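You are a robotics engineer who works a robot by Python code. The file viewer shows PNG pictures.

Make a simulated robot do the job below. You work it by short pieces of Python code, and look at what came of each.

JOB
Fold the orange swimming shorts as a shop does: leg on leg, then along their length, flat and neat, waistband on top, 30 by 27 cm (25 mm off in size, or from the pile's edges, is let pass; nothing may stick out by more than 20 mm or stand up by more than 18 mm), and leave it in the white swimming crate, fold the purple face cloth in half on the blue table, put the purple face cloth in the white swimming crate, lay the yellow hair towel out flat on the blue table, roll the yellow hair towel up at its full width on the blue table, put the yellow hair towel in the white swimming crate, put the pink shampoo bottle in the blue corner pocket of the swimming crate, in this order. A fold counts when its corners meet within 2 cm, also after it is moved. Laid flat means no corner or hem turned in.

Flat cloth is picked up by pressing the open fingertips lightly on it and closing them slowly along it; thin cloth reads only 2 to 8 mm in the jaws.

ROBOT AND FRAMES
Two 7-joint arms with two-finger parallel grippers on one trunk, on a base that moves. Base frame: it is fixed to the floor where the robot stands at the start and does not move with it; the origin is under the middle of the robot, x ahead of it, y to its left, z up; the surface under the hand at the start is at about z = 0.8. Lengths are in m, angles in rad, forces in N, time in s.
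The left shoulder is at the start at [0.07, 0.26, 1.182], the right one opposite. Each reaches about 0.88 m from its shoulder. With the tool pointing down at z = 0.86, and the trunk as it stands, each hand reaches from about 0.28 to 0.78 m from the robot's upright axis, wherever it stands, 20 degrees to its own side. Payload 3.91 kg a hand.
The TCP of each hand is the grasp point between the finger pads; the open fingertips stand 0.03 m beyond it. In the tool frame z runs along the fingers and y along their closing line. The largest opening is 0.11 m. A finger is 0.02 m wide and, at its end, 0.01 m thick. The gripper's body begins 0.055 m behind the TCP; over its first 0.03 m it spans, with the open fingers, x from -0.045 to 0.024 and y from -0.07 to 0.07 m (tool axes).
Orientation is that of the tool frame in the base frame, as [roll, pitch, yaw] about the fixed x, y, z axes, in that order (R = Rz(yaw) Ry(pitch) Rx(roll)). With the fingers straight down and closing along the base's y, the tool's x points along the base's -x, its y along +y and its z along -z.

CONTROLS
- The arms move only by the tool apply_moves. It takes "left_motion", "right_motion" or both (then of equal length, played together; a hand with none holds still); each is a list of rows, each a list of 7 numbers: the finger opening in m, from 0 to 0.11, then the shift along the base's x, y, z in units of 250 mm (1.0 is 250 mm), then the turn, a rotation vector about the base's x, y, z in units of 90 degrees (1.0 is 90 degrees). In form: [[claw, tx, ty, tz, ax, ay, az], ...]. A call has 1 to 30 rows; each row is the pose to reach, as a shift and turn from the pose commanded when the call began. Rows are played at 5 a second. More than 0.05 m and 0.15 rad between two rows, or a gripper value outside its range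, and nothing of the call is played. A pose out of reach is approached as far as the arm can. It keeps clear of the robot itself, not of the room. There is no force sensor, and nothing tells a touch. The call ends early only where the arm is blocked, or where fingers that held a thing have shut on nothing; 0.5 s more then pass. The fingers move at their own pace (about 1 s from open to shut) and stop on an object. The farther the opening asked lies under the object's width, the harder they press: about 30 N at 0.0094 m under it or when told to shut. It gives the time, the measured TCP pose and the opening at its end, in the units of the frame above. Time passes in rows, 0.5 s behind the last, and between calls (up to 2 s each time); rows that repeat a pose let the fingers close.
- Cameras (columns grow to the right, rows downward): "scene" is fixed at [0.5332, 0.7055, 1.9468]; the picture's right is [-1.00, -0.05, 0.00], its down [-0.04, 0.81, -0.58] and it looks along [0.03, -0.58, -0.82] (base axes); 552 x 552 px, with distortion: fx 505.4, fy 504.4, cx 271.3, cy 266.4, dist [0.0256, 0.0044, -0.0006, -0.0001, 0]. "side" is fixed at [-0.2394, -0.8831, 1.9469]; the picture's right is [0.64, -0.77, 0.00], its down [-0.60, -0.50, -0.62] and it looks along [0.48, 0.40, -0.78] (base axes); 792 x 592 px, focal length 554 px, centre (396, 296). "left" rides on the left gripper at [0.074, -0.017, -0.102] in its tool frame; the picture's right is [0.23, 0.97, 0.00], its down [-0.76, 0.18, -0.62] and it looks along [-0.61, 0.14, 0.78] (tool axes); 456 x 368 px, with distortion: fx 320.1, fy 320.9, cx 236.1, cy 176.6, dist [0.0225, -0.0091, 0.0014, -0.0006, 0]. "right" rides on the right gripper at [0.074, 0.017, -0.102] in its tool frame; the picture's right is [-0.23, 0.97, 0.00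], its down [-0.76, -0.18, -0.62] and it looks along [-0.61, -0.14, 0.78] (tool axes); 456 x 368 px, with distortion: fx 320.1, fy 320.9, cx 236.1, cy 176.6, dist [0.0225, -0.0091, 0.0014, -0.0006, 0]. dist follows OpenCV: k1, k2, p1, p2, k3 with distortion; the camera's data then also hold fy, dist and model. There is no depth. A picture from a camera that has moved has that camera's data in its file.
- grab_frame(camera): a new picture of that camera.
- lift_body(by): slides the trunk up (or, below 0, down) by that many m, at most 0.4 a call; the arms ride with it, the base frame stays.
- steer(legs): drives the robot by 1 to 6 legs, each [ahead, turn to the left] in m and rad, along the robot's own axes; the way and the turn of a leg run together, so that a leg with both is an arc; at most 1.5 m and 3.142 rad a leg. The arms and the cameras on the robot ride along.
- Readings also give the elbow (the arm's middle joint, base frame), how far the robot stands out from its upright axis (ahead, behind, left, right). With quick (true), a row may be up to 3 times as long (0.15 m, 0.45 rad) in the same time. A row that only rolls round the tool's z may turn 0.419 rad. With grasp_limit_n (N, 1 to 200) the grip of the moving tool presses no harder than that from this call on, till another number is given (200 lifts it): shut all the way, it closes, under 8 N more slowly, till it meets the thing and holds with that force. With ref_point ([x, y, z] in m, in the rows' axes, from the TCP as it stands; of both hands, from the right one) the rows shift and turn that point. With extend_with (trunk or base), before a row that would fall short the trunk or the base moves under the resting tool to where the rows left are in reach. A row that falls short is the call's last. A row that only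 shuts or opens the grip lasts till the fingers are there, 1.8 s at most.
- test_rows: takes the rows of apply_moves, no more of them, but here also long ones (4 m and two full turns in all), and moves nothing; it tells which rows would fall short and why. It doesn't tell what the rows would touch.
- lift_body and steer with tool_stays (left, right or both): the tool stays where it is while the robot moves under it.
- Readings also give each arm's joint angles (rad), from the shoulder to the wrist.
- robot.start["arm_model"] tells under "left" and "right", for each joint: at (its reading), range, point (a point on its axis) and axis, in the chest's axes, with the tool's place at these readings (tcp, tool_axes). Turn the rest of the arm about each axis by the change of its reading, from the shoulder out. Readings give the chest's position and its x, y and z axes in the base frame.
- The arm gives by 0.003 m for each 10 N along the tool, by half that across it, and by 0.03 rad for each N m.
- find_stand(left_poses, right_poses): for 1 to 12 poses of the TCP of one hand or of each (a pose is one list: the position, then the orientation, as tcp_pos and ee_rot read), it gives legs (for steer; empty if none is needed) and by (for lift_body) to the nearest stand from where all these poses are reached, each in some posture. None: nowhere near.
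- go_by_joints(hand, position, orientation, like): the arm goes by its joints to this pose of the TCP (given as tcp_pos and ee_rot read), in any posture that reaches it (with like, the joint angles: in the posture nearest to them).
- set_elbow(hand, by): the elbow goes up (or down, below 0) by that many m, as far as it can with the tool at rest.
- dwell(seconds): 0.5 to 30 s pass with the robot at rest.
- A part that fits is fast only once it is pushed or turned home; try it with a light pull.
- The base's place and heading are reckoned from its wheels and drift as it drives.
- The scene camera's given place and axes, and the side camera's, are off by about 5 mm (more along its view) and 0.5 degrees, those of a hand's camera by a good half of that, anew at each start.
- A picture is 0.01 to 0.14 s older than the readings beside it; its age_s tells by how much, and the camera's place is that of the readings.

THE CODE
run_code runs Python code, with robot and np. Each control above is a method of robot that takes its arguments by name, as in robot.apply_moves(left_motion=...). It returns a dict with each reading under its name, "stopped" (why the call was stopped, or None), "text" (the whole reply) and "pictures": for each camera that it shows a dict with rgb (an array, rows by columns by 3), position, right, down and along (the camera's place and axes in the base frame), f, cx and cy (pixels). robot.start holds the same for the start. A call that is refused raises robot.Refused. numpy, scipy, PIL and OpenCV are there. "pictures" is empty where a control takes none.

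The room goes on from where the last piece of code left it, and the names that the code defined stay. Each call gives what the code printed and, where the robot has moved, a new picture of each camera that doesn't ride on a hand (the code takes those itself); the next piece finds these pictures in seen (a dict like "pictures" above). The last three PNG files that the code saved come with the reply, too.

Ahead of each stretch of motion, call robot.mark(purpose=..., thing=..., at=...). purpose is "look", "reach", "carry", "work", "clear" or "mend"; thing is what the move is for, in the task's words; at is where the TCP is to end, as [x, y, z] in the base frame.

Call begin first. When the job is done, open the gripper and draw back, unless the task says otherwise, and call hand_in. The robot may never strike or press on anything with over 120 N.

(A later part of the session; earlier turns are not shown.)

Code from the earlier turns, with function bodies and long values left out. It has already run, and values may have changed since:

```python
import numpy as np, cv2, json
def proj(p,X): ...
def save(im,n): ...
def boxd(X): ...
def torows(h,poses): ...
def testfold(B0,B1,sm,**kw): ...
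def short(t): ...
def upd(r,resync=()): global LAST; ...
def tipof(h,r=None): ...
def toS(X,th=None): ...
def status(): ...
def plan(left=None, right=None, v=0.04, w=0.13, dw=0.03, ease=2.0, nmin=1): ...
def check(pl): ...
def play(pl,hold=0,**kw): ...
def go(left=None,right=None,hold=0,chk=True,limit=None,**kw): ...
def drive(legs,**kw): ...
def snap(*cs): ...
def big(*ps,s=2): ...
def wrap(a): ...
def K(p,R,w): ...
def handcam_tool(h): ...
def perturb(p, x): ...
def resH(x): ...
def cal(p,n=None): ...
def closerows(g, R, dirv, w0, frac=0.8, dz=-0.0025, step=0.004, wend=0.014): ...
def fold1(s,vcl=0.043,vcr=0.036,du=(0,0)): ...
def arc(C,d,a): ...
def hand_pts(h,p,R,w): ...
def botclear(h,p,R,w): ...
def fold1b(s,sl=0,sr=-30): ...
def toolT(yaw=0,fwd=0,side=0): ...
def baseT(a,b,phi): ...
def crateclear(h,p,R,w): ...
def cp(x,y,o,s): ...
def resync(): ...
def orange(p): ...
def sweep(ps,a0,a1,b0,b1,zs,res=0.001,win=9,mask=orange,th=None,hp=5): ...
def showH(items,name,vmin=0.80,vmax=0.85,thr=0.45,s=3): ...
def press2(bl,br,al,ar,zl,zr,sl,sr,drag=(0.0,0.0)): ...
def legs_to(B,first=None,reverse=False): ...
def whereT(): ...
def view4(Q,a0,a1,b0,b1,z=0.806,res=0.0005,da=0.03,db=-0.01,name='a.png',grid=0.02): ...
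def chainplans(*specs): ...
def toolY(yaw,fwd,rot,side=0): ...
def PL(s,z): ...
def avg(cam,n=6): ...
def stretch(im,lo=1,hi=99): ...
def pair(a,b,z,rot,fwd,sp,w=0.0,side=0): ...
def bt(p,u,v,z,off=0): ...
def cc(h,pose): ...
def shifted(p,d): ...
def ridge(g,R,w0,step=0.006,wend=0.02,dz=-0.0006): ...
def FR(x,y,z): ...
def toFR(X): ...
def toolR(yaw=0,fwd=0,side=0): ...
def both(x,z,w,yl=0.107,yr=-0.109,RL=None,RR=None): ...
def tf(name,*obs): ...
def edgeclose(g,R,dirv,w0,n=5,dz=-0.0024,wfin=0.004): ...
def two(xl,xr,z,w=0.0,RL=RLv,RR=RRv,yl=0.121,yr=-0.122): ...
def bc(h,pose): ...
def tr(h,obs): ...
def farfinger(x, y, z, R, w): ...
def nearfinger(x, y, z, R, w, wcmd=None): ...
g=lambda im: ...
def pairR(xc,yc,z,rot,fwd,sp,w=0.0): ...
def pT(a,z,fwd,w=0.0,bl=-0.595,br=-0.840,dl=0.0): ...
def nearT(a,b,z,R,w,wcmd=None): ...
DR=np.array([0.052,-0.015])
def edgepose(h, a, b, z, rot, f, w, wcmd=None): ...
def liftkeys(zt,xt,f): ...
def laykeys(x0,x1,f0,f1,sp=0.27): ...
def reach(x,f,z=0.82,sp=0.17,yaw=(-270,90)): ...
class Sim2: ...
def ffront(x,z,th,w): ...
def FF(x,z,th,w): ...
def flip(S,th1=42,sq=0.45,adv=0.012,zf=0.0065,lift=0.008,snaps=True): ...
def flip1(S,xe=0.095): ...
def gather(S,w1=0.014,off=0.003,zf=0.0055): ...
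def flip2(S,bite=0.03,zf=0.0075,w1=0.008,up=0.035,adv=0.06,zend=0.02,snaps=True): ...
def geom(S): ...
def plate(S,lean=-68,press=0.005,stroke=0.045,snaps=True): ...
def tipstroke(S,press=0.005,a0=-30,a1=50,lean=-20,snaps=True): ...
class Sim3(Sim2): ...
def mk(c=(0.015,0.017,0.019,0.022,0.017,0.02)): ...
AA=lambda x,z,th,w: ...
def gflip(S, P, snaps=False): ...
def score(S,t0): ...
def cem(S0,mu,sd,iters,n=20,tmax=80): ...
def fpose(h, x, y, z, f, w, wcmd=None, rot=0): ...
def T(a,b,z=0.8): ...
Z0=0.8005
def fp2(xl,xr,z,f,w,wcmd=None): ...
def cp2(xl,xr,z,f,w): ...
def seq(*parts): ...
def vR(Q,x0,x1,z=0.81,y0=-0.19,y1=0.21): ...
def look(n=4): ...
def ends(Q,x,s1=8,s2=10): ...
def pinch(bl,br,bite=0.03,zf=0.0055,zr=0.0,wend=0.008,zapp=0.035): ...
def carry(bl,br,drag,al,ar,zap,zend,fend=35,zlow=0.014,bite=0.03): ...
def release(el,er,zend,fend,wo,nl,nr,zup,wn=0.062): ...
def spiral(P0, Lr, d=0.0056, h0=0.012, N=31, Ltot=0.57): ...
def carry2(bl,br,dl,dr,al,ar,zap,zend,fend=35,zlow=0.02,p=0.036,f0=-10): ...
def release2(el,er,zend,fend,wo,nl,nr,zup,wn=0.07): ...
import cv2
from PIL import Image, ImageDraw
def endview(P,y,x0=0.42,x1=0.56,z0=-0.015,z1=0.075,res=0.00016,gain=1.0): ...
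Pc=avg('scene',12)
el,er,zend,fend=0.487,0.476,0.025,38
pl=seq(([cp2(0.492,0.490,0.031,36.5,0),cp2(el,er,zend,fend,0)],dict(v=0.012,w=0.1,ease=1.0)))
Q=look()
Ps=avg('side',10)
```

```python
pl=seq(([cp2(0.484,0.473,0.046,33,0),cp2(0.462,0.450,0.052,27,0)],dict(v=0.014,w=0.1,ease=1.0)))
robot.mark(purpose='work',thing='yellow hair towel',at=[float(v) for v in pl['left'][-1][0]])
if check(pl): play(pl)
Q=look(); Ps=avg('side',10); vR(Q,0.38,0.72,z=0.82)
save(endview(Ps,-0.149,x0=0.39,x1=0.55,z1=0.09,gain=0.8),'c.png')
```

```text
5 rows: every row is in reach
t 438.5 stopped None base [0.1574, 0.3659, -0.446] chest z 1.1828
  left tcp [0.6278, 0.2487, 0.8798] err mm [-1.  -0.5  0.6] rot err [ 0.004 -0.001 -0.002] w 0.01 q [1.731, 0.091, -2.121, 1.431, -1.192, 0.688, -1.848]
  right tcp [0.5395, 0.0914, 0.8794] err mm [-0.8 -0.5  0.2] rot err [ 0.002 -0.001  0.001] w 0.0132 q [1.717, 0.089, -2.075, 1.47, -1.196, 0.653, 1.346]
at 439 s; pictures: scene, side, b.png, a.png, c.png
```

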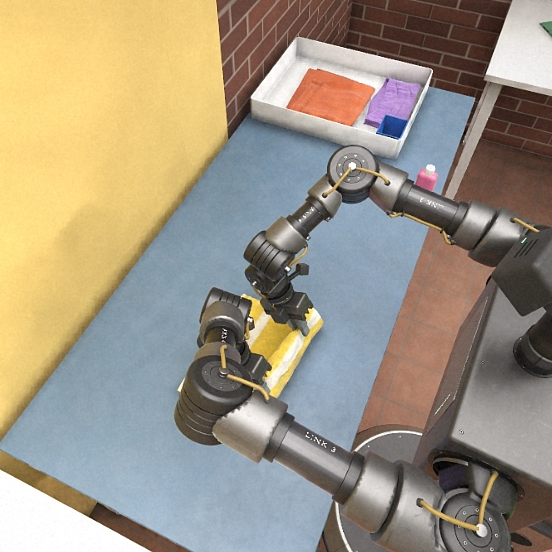

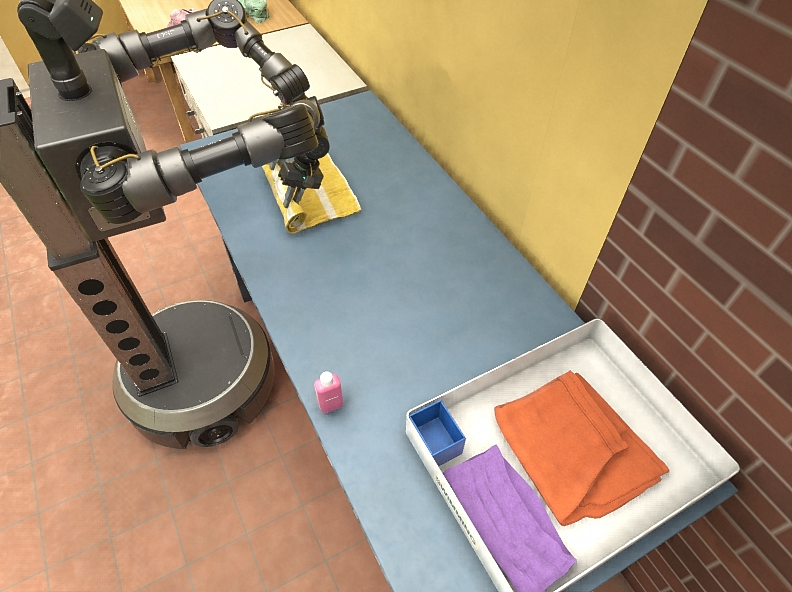

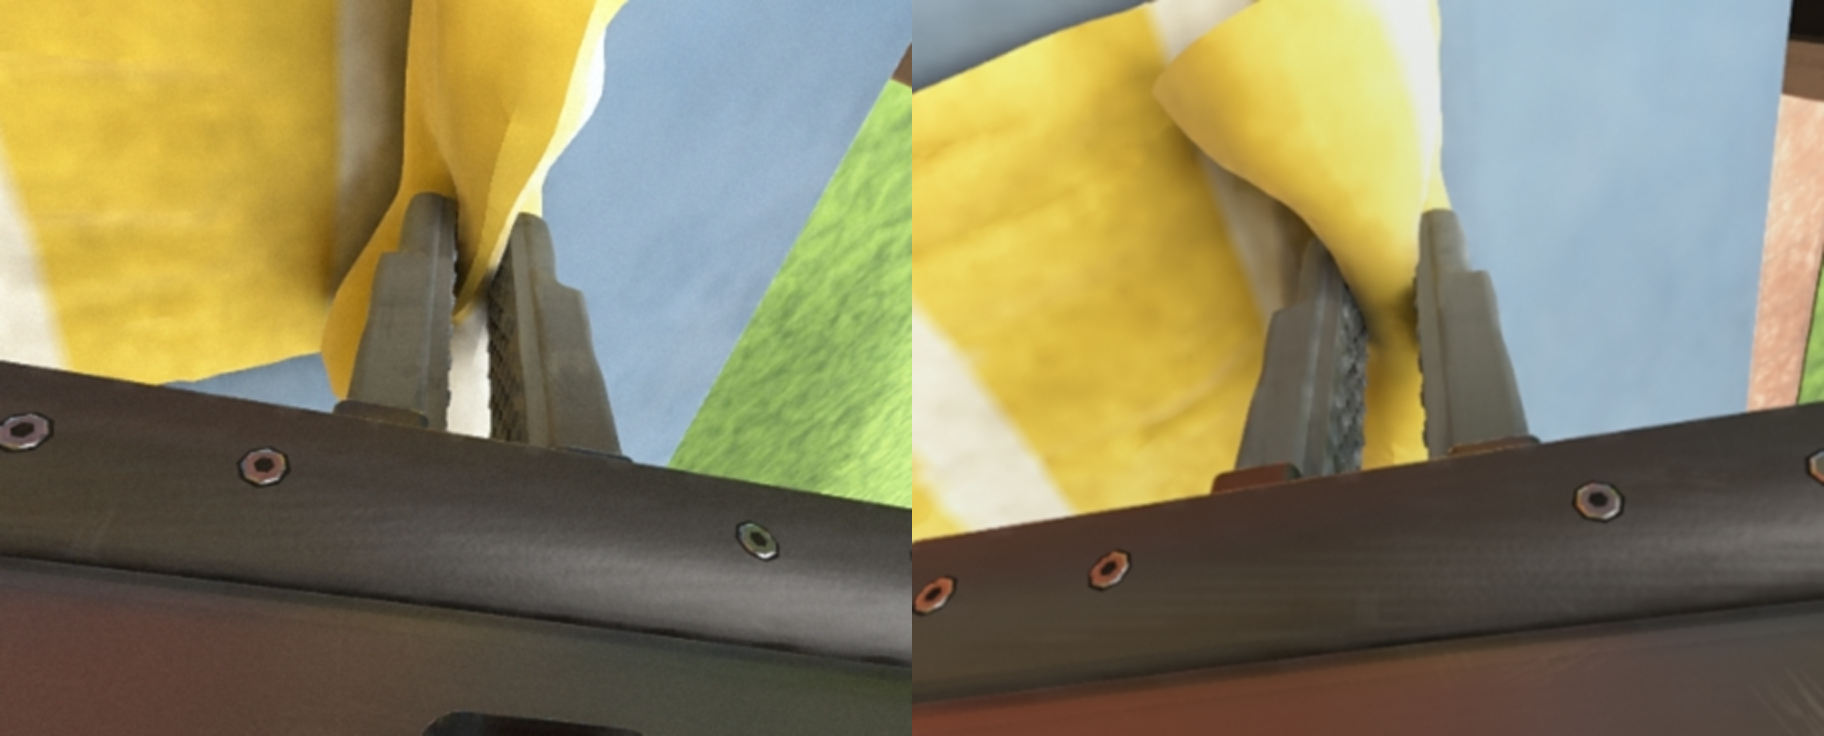

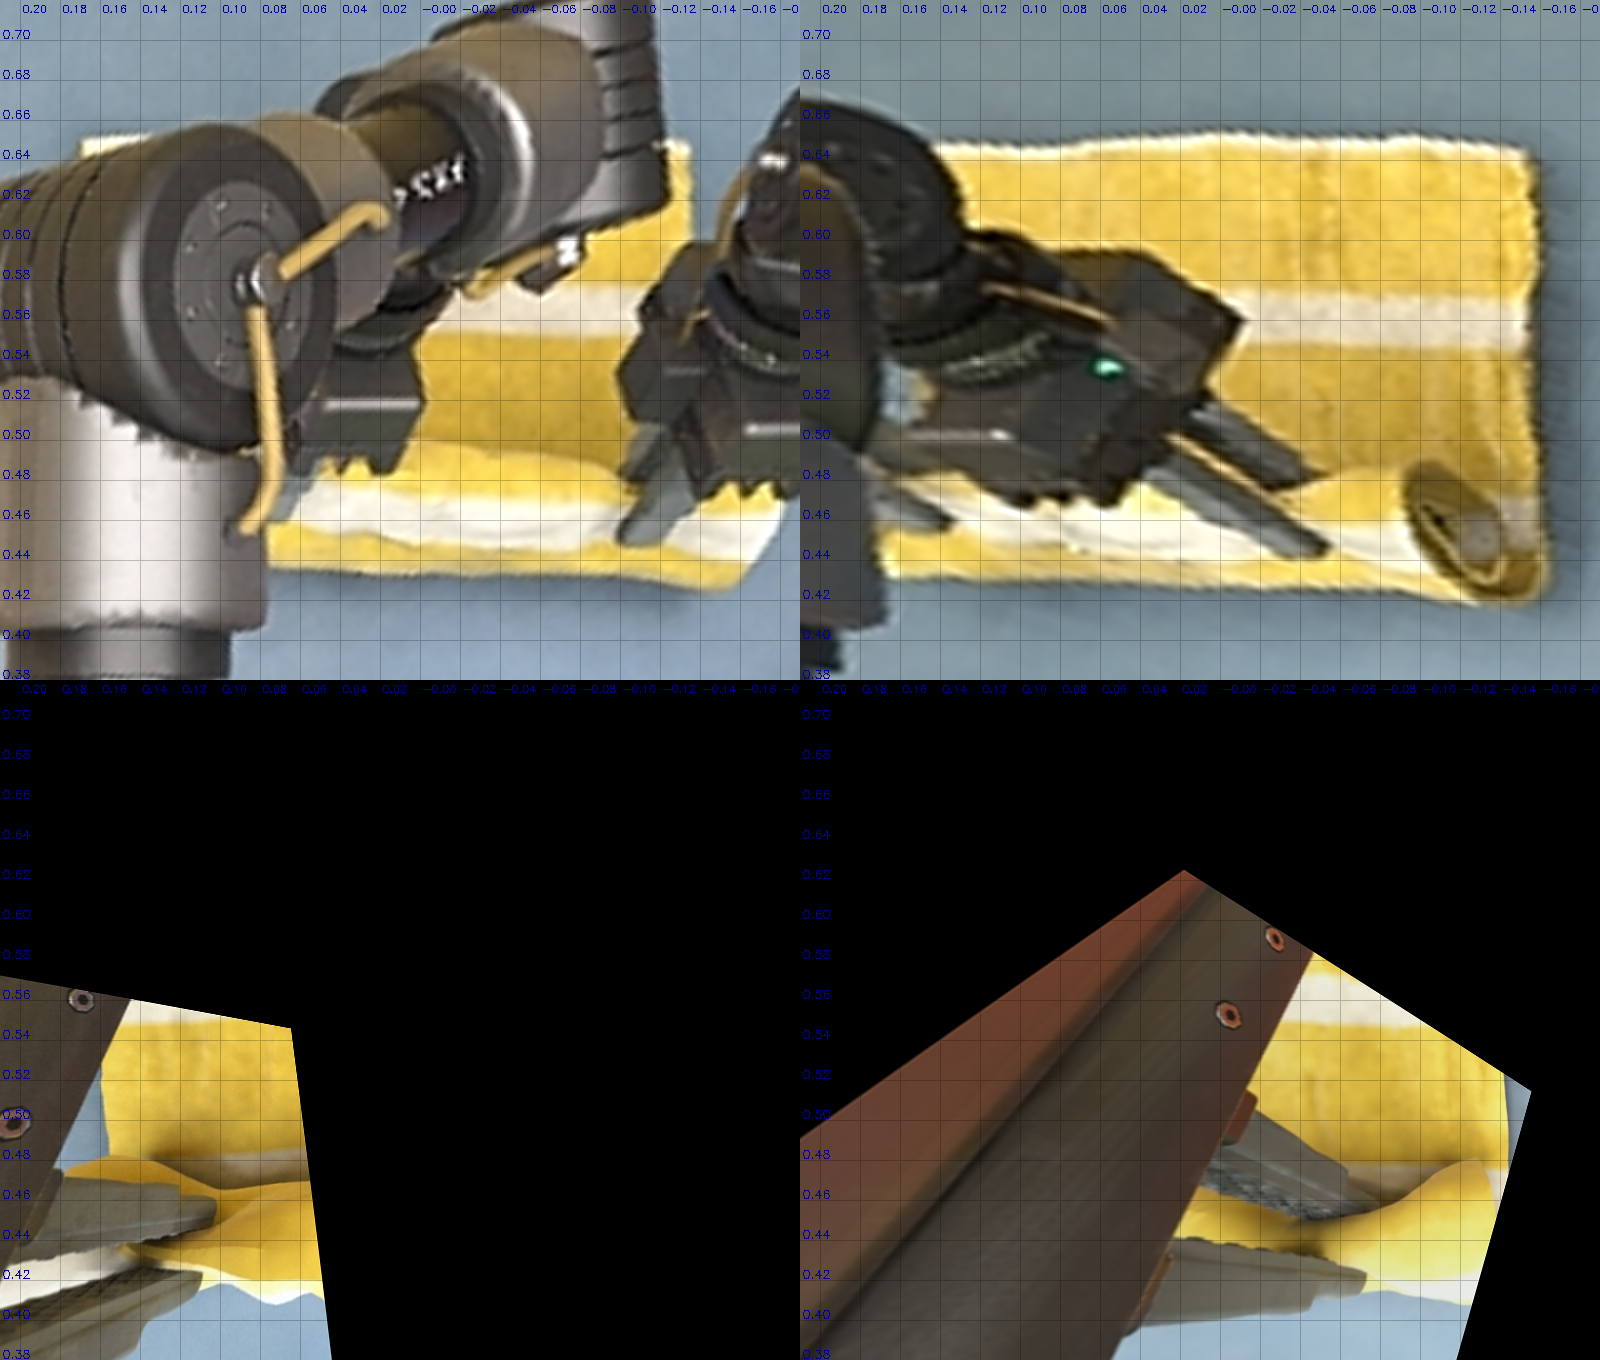

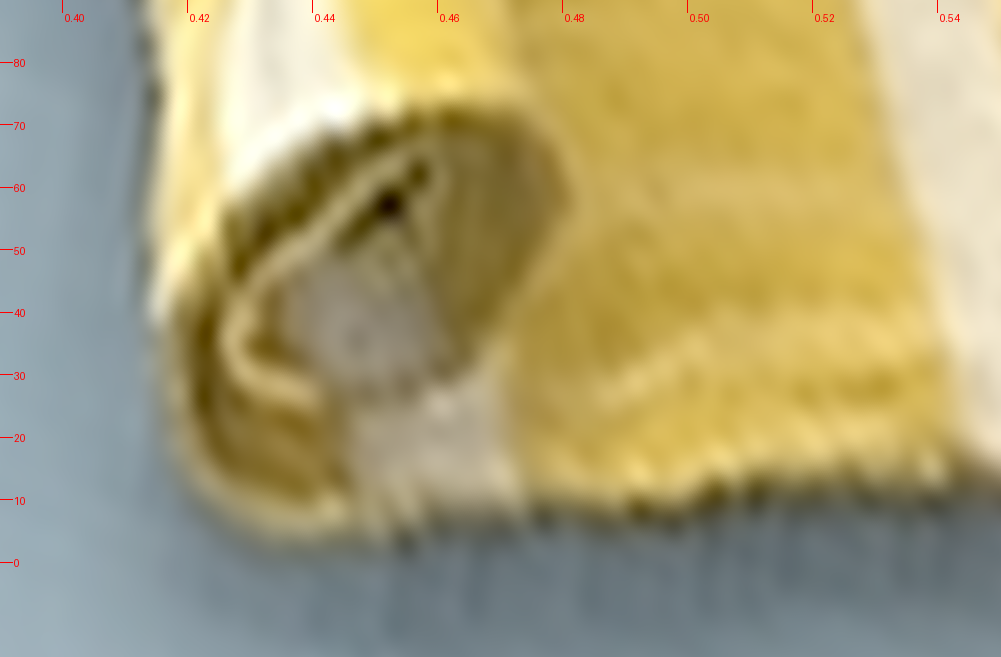

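```python
el,er,zend,fend=0.470,0.466,0.023,41
pl=seq(([cp2(0.444,0.432,0.040,28,0),cp2(0.443,0.431,0.031,30,0),cp2(0.456,0.448,0.027,36,0),cp2(el,er,zend,fend,0)],dict(v=0.012,w=0.1,ease=1.0)))
robot.mark(purpose='work',thing='yellow hair towel',at=[float(v) for v in pl['left'][-1][0]])
if check(pl): play(pl)
Q=look(); Ps=avg('side',10); vR(Q,0.38,0.72,z=0.82)
save(endview(Ps,-0.149,x0=0.39,x1=0.55,z1=0.09,gain=0.8),'c.png')
```

```text
8 rows: every row is in reach
t 440.8 stopped None base [0.1574, 0.3659, -0.446] chest z 1.1828
  left tcp [0.6399, 0.2429, 0.8466] err mm [-1.6 -0.2  0.5] rot err [-0.003 -0.002 -0.001] w 0.01 q [1.632, -0.141, -2.464, 0.99, -1.216, 1.162, -2.171]
  right tcp [0.5591, 0.0819, 0.8467] err mm [-1.1 -0.5  0.6] rot err [-0.001 -0.002 -0.001] w 0.0132 q [1.621, -0.161, -2.442, 0.972, -1.239, 1.159, 0.976]
at 441 s; pictures: scene, side, b.png, a.png, c.png
```

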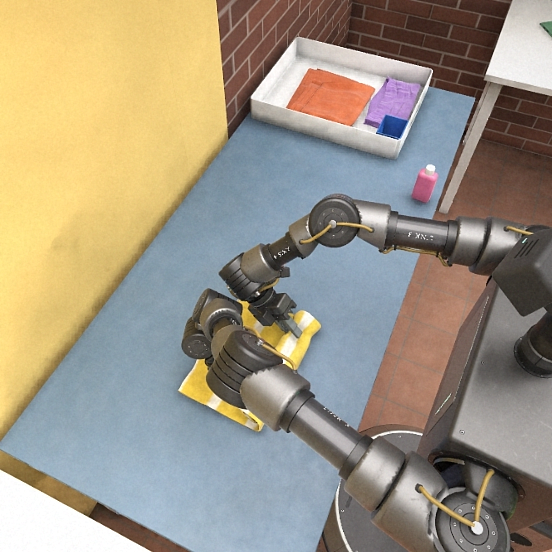

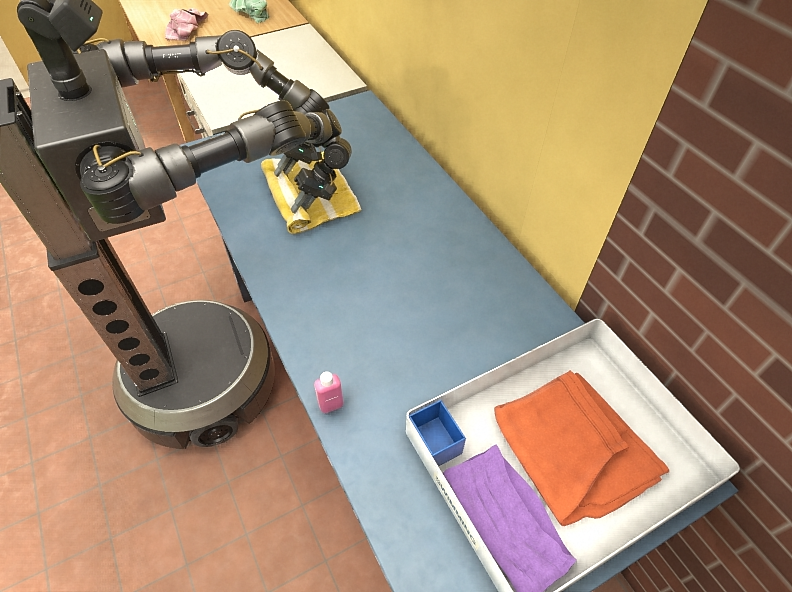

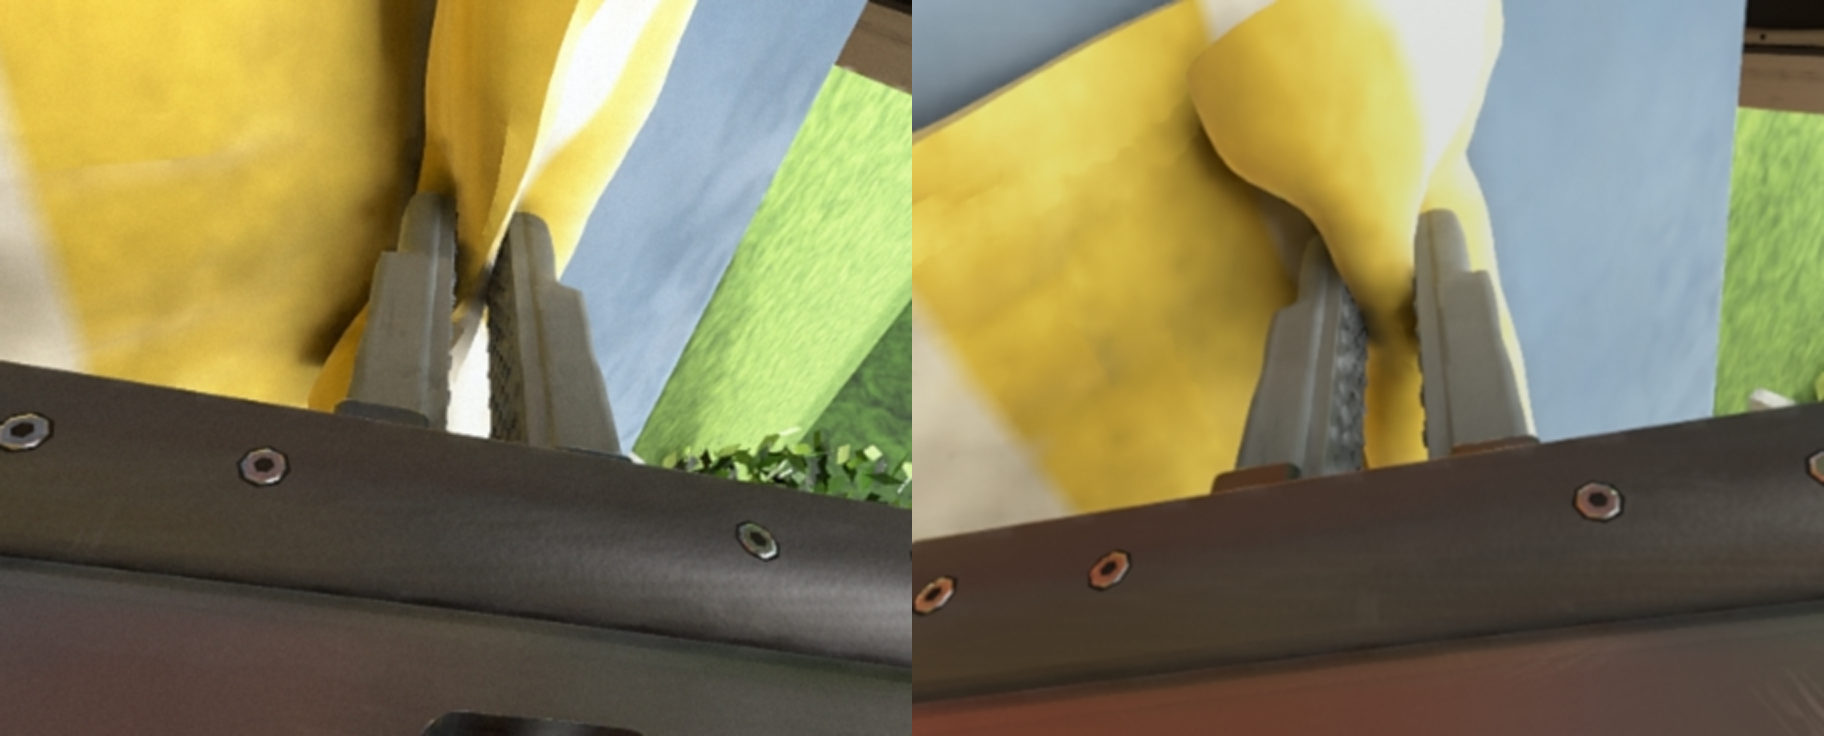

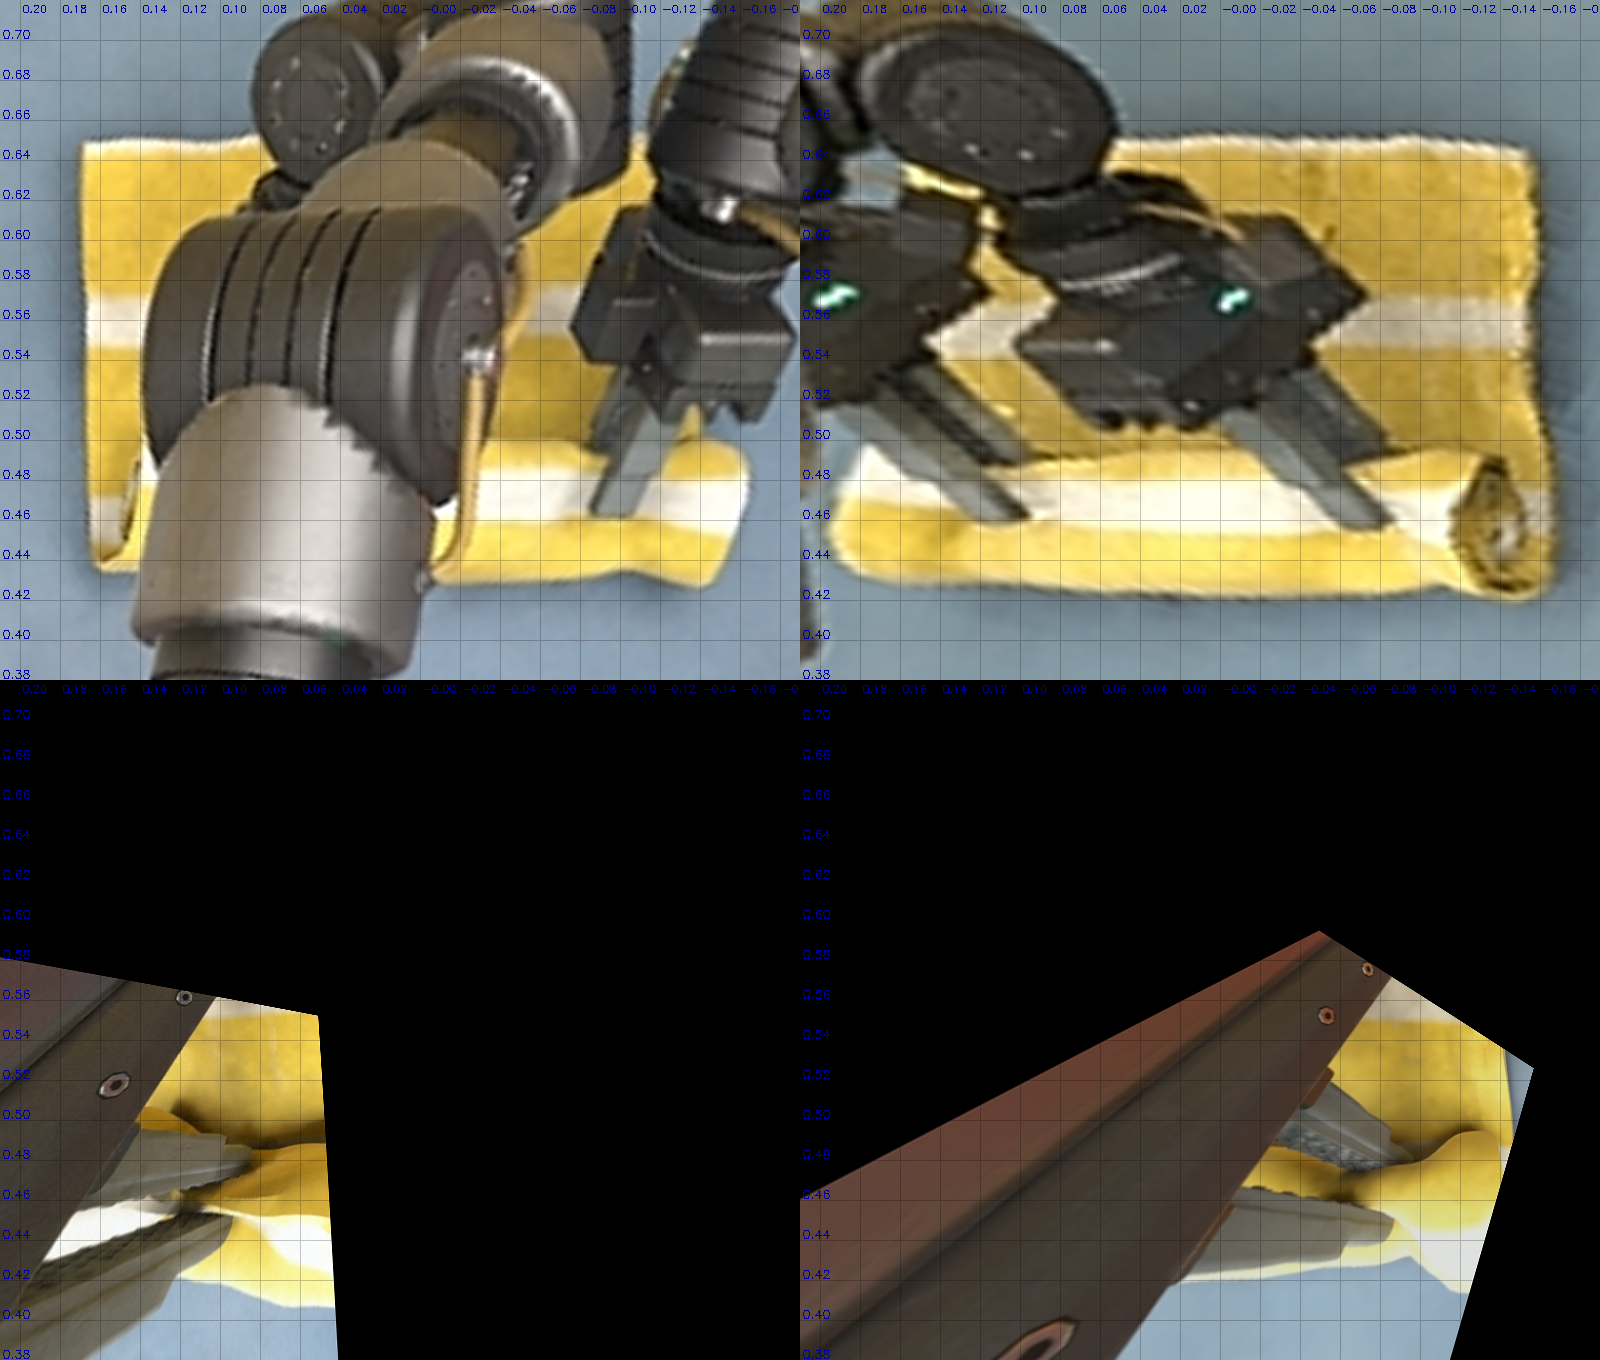

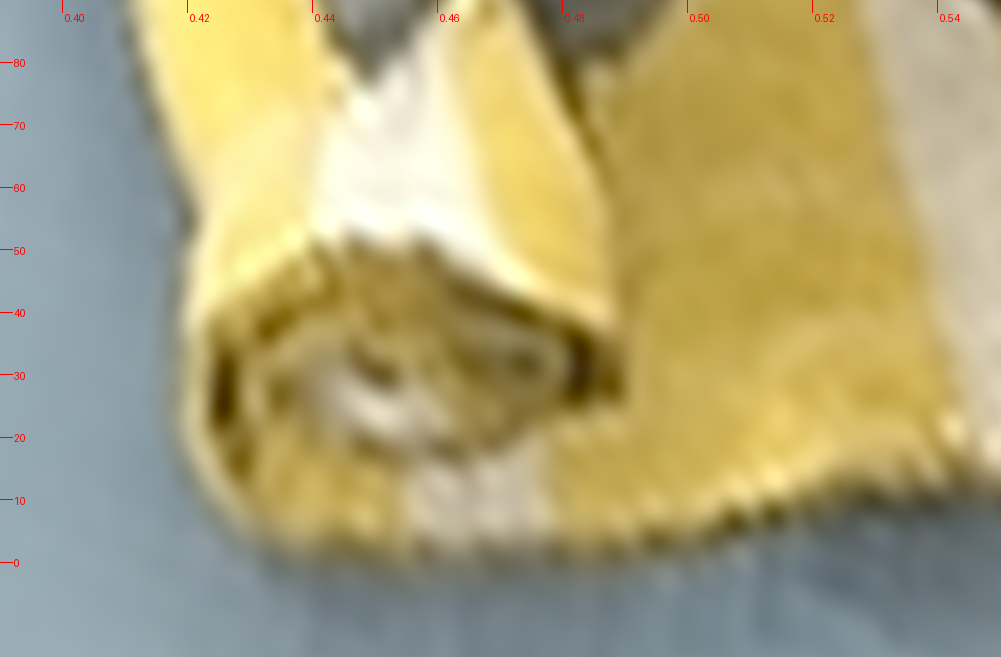

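```python
def release2(el,er,zend,fend,wo,nl,nr,zup,wn=0.07):
    return [([cp2(el+0.017,er+0.017,zend+0.003,fend-3,wo),cp2(el+0.035,er+0.035,zend+0.028,fend*0.72,wo+0.008),cp2((el+0.03+nl)/2-0.008,(er+0.03+nr)/2-0.008,zup+0.006,8,(wo+wn)/2+0.004),fp2(nl,nr,zup,-12,wn)],dict(v=0.018,w=0.13,dw=0.012,ease=1.0))]
pl=seq(*release2(el,er,zend,fend,wo=0.034,nl=0.476,nr=0.474,zup=0.078,wn=0.072))
robot.mark(purpose='work',thing='yellow hair towel',at=[float(v) for v in pl['left'][-1][0]])
if check(pl): play(pl)
Q=look(); Ps=avg('side',10); vR(Q,0.38,0.72,z=0.82)
save(endview(Ps,-0.149,x0=0.39,x1=0.55,z1=0.09,gain=0.8),'c.png')
```

```text
12 rows: every row is in reach
t 444.1 stopped None base [0.1574, 0.3659, -0.446] chest z 1.1832
  left tcp [0.5904, 0.2665, 0.9] err mm [-1.3 -0.4 -0.4] rot err [ 0.001 -0.003  0.001] w 0.0732 q [1.815, 0.171, -1.988, 2.173, -1.21, -0.201, -1.185]
  right tcp [0.5113, 0.1047, 0.8999] err mm [-1.  -0.6 -0.5] rot err [ 0.001  0.002 -0.004] w 0.0727 q [1.801, 0.141, -1.962, 2.15, -1.232, -0.188, 1.977]
at 444 s; pictures: scene, side, b.png, a.png, c.png
```

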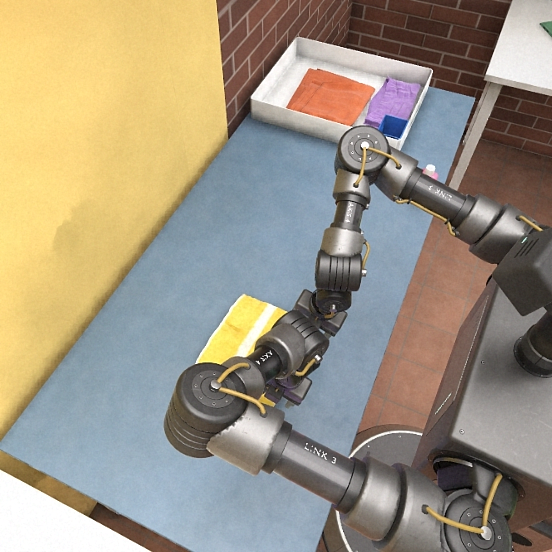

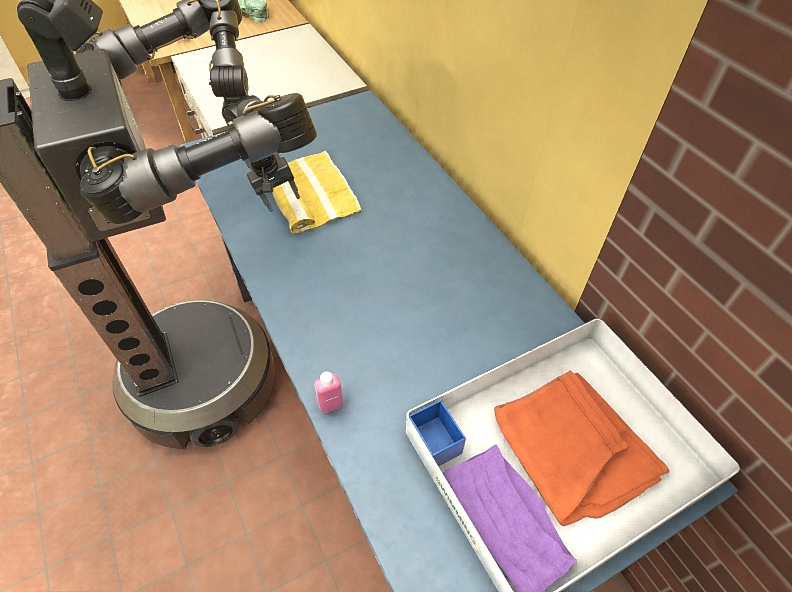

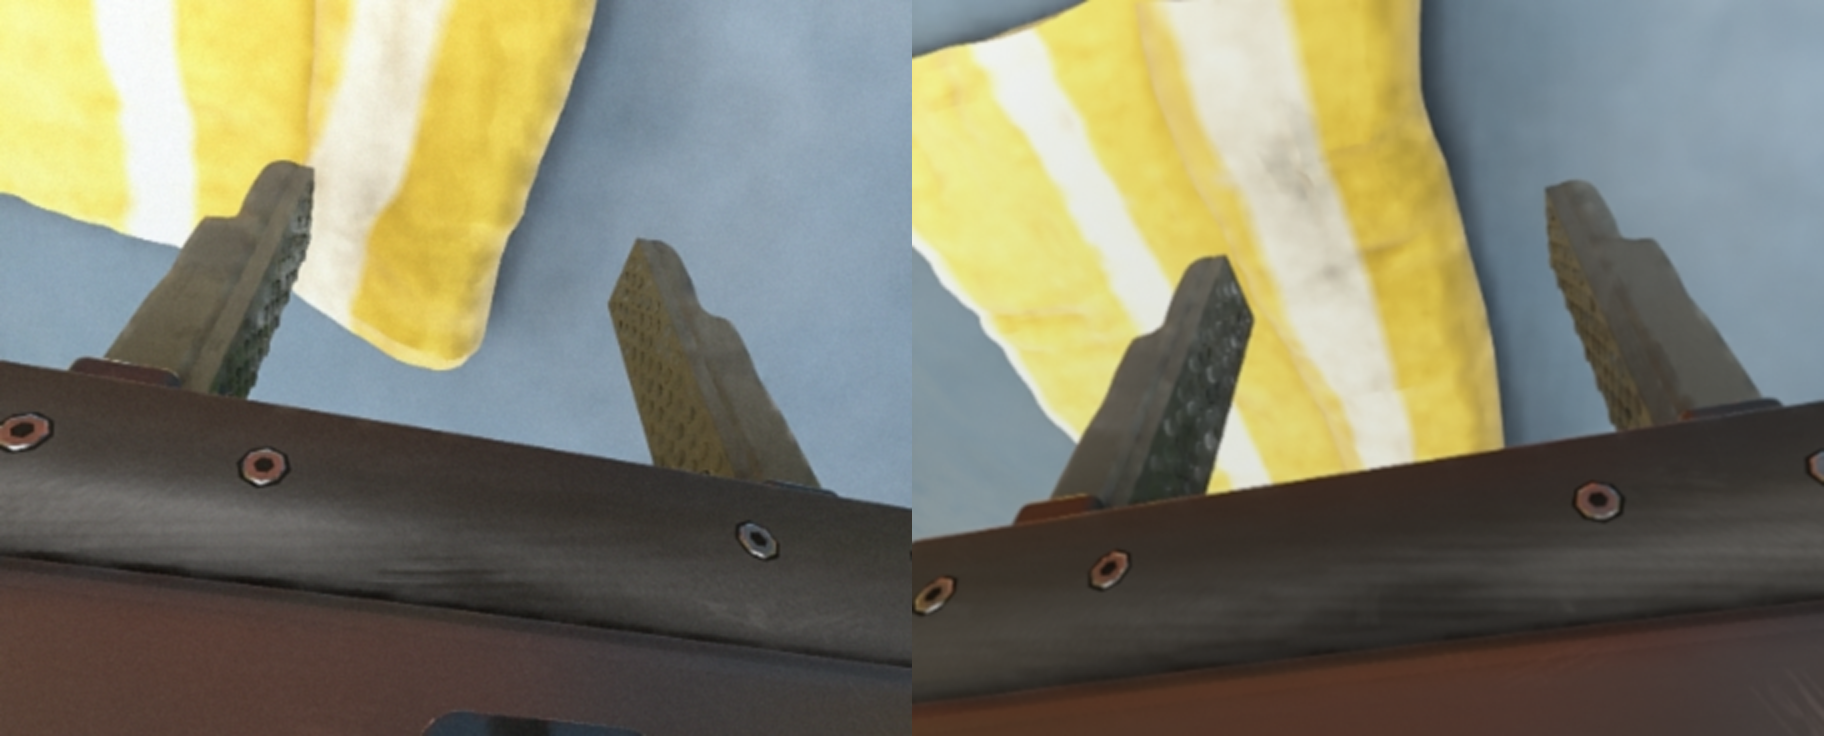

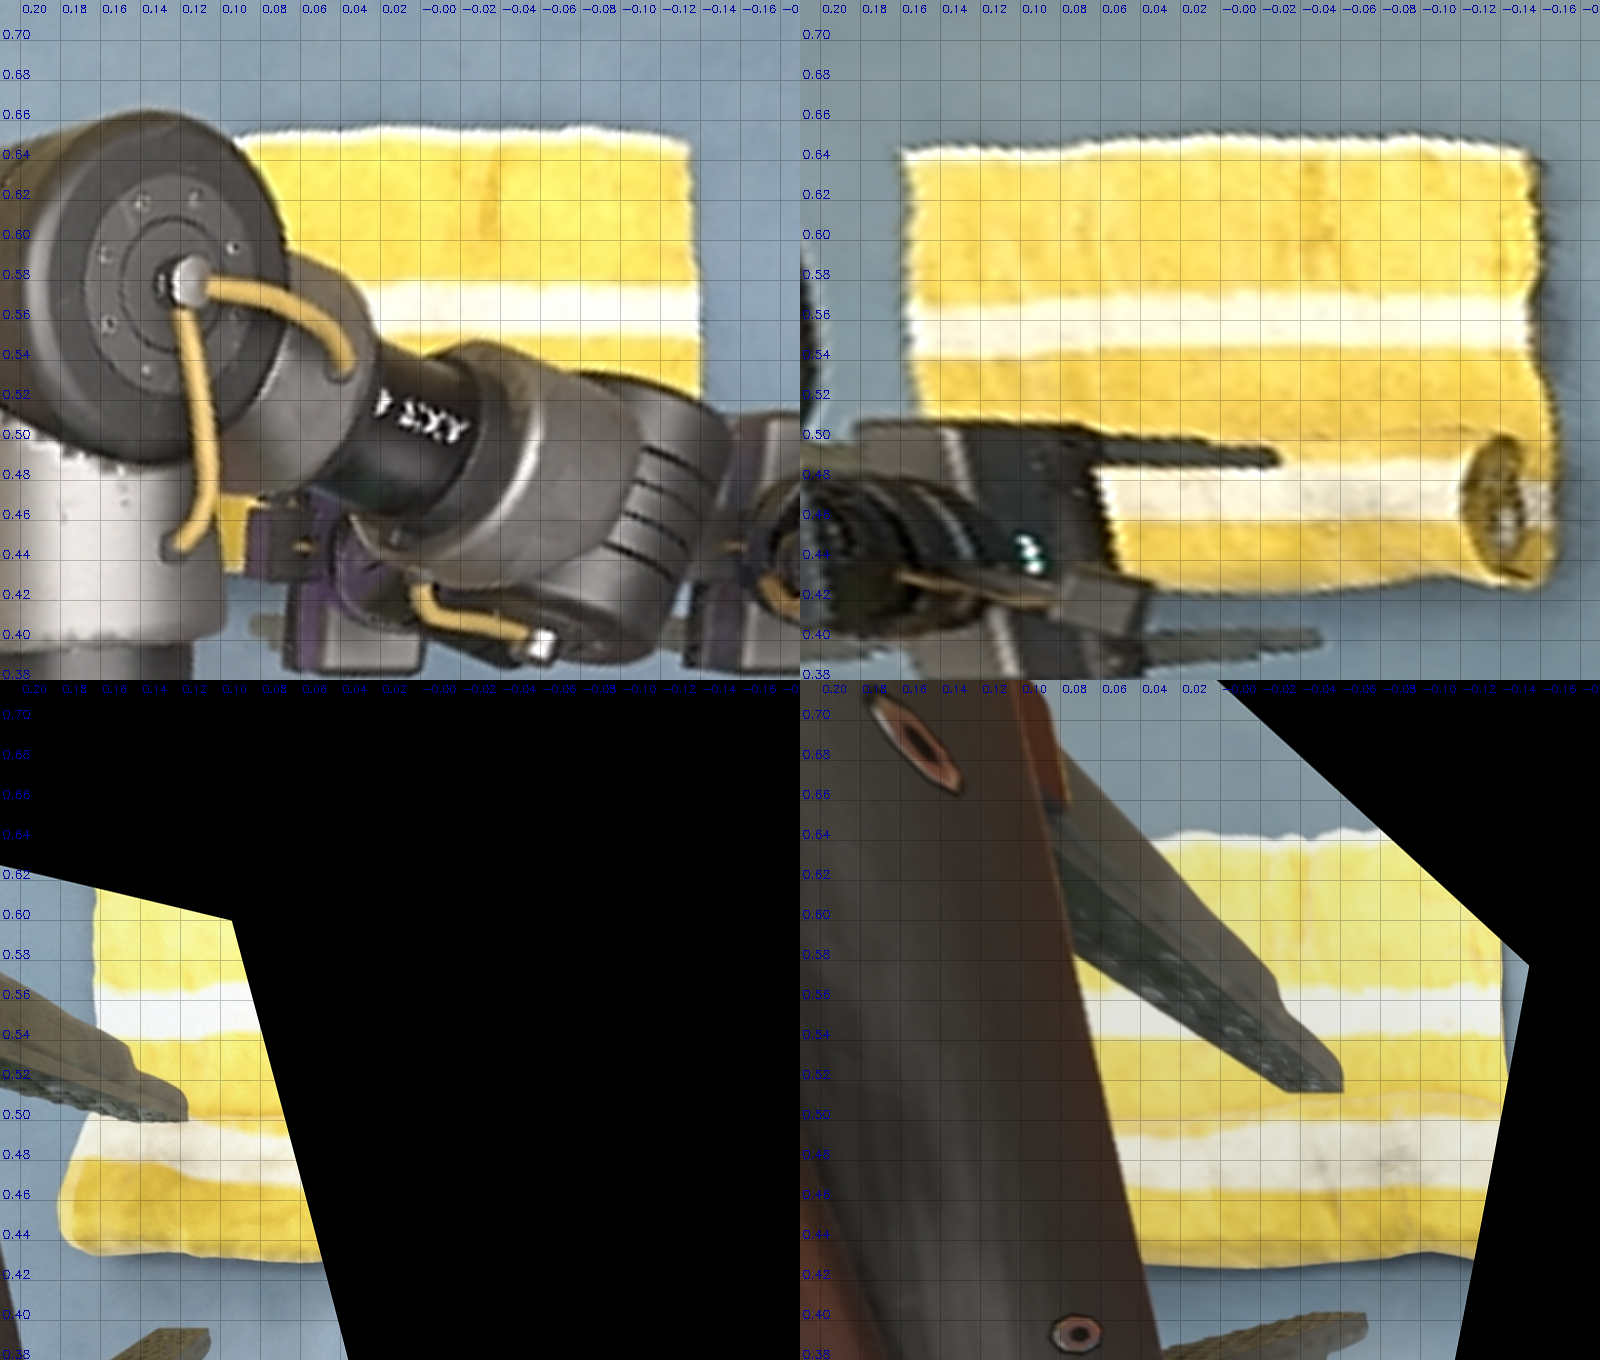

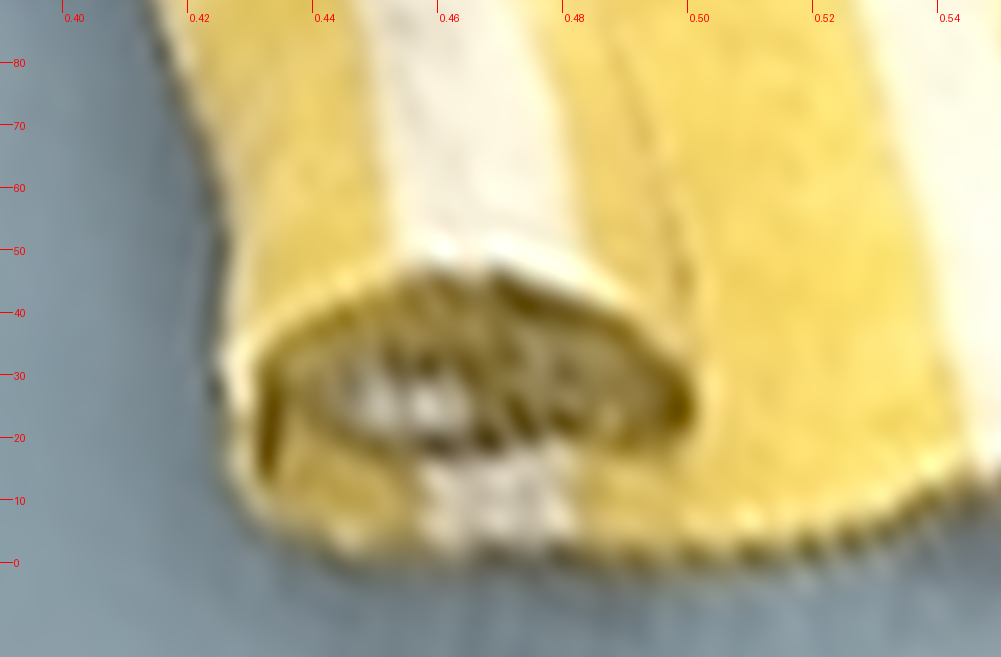

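```python
bl,br=0.431,0.431
pl=pinch(bl,br,bite=0.045,zf=0.0128,wend=0.018,zapp=0.05)
robot.mark(purpose='work',thing='yellow hair towel',at=[float(v) for v in pl['left'][-1][0]])
if check(pl): play(pl)
Q=look(); Ps=avg('side',10)
save(endview(Ps,-0.149,x0=0.39,x1=0.55,z1=0.09,gain=0.8),'c.png')
```

```text
13 rows: every row is in reach
t 447.6 stopped None base [0.1574, 0.3659, -0.446] chest z 1.184
  left tcp [0.6086, 0.2574, 0.8435] err mm [-2.8 -0.   3.8] rot err [-0.005 -0.005 -0.002] w 0.015 q [1.688, 0.11, -2.112, 2.112, -1.204, -0.522, -1.166]
  right tcp [0.5322, 0.0965, 0.8438] err mm [-1.6  1.5  4.1] rot err [ 0.    -0.006  0.003] w 0.0135 q [1.676, 0.079, -2.086, 2.084, -1.227, -0.506, 1.99]
at 448 s; pictures: scene, side, b.png, c.png
```

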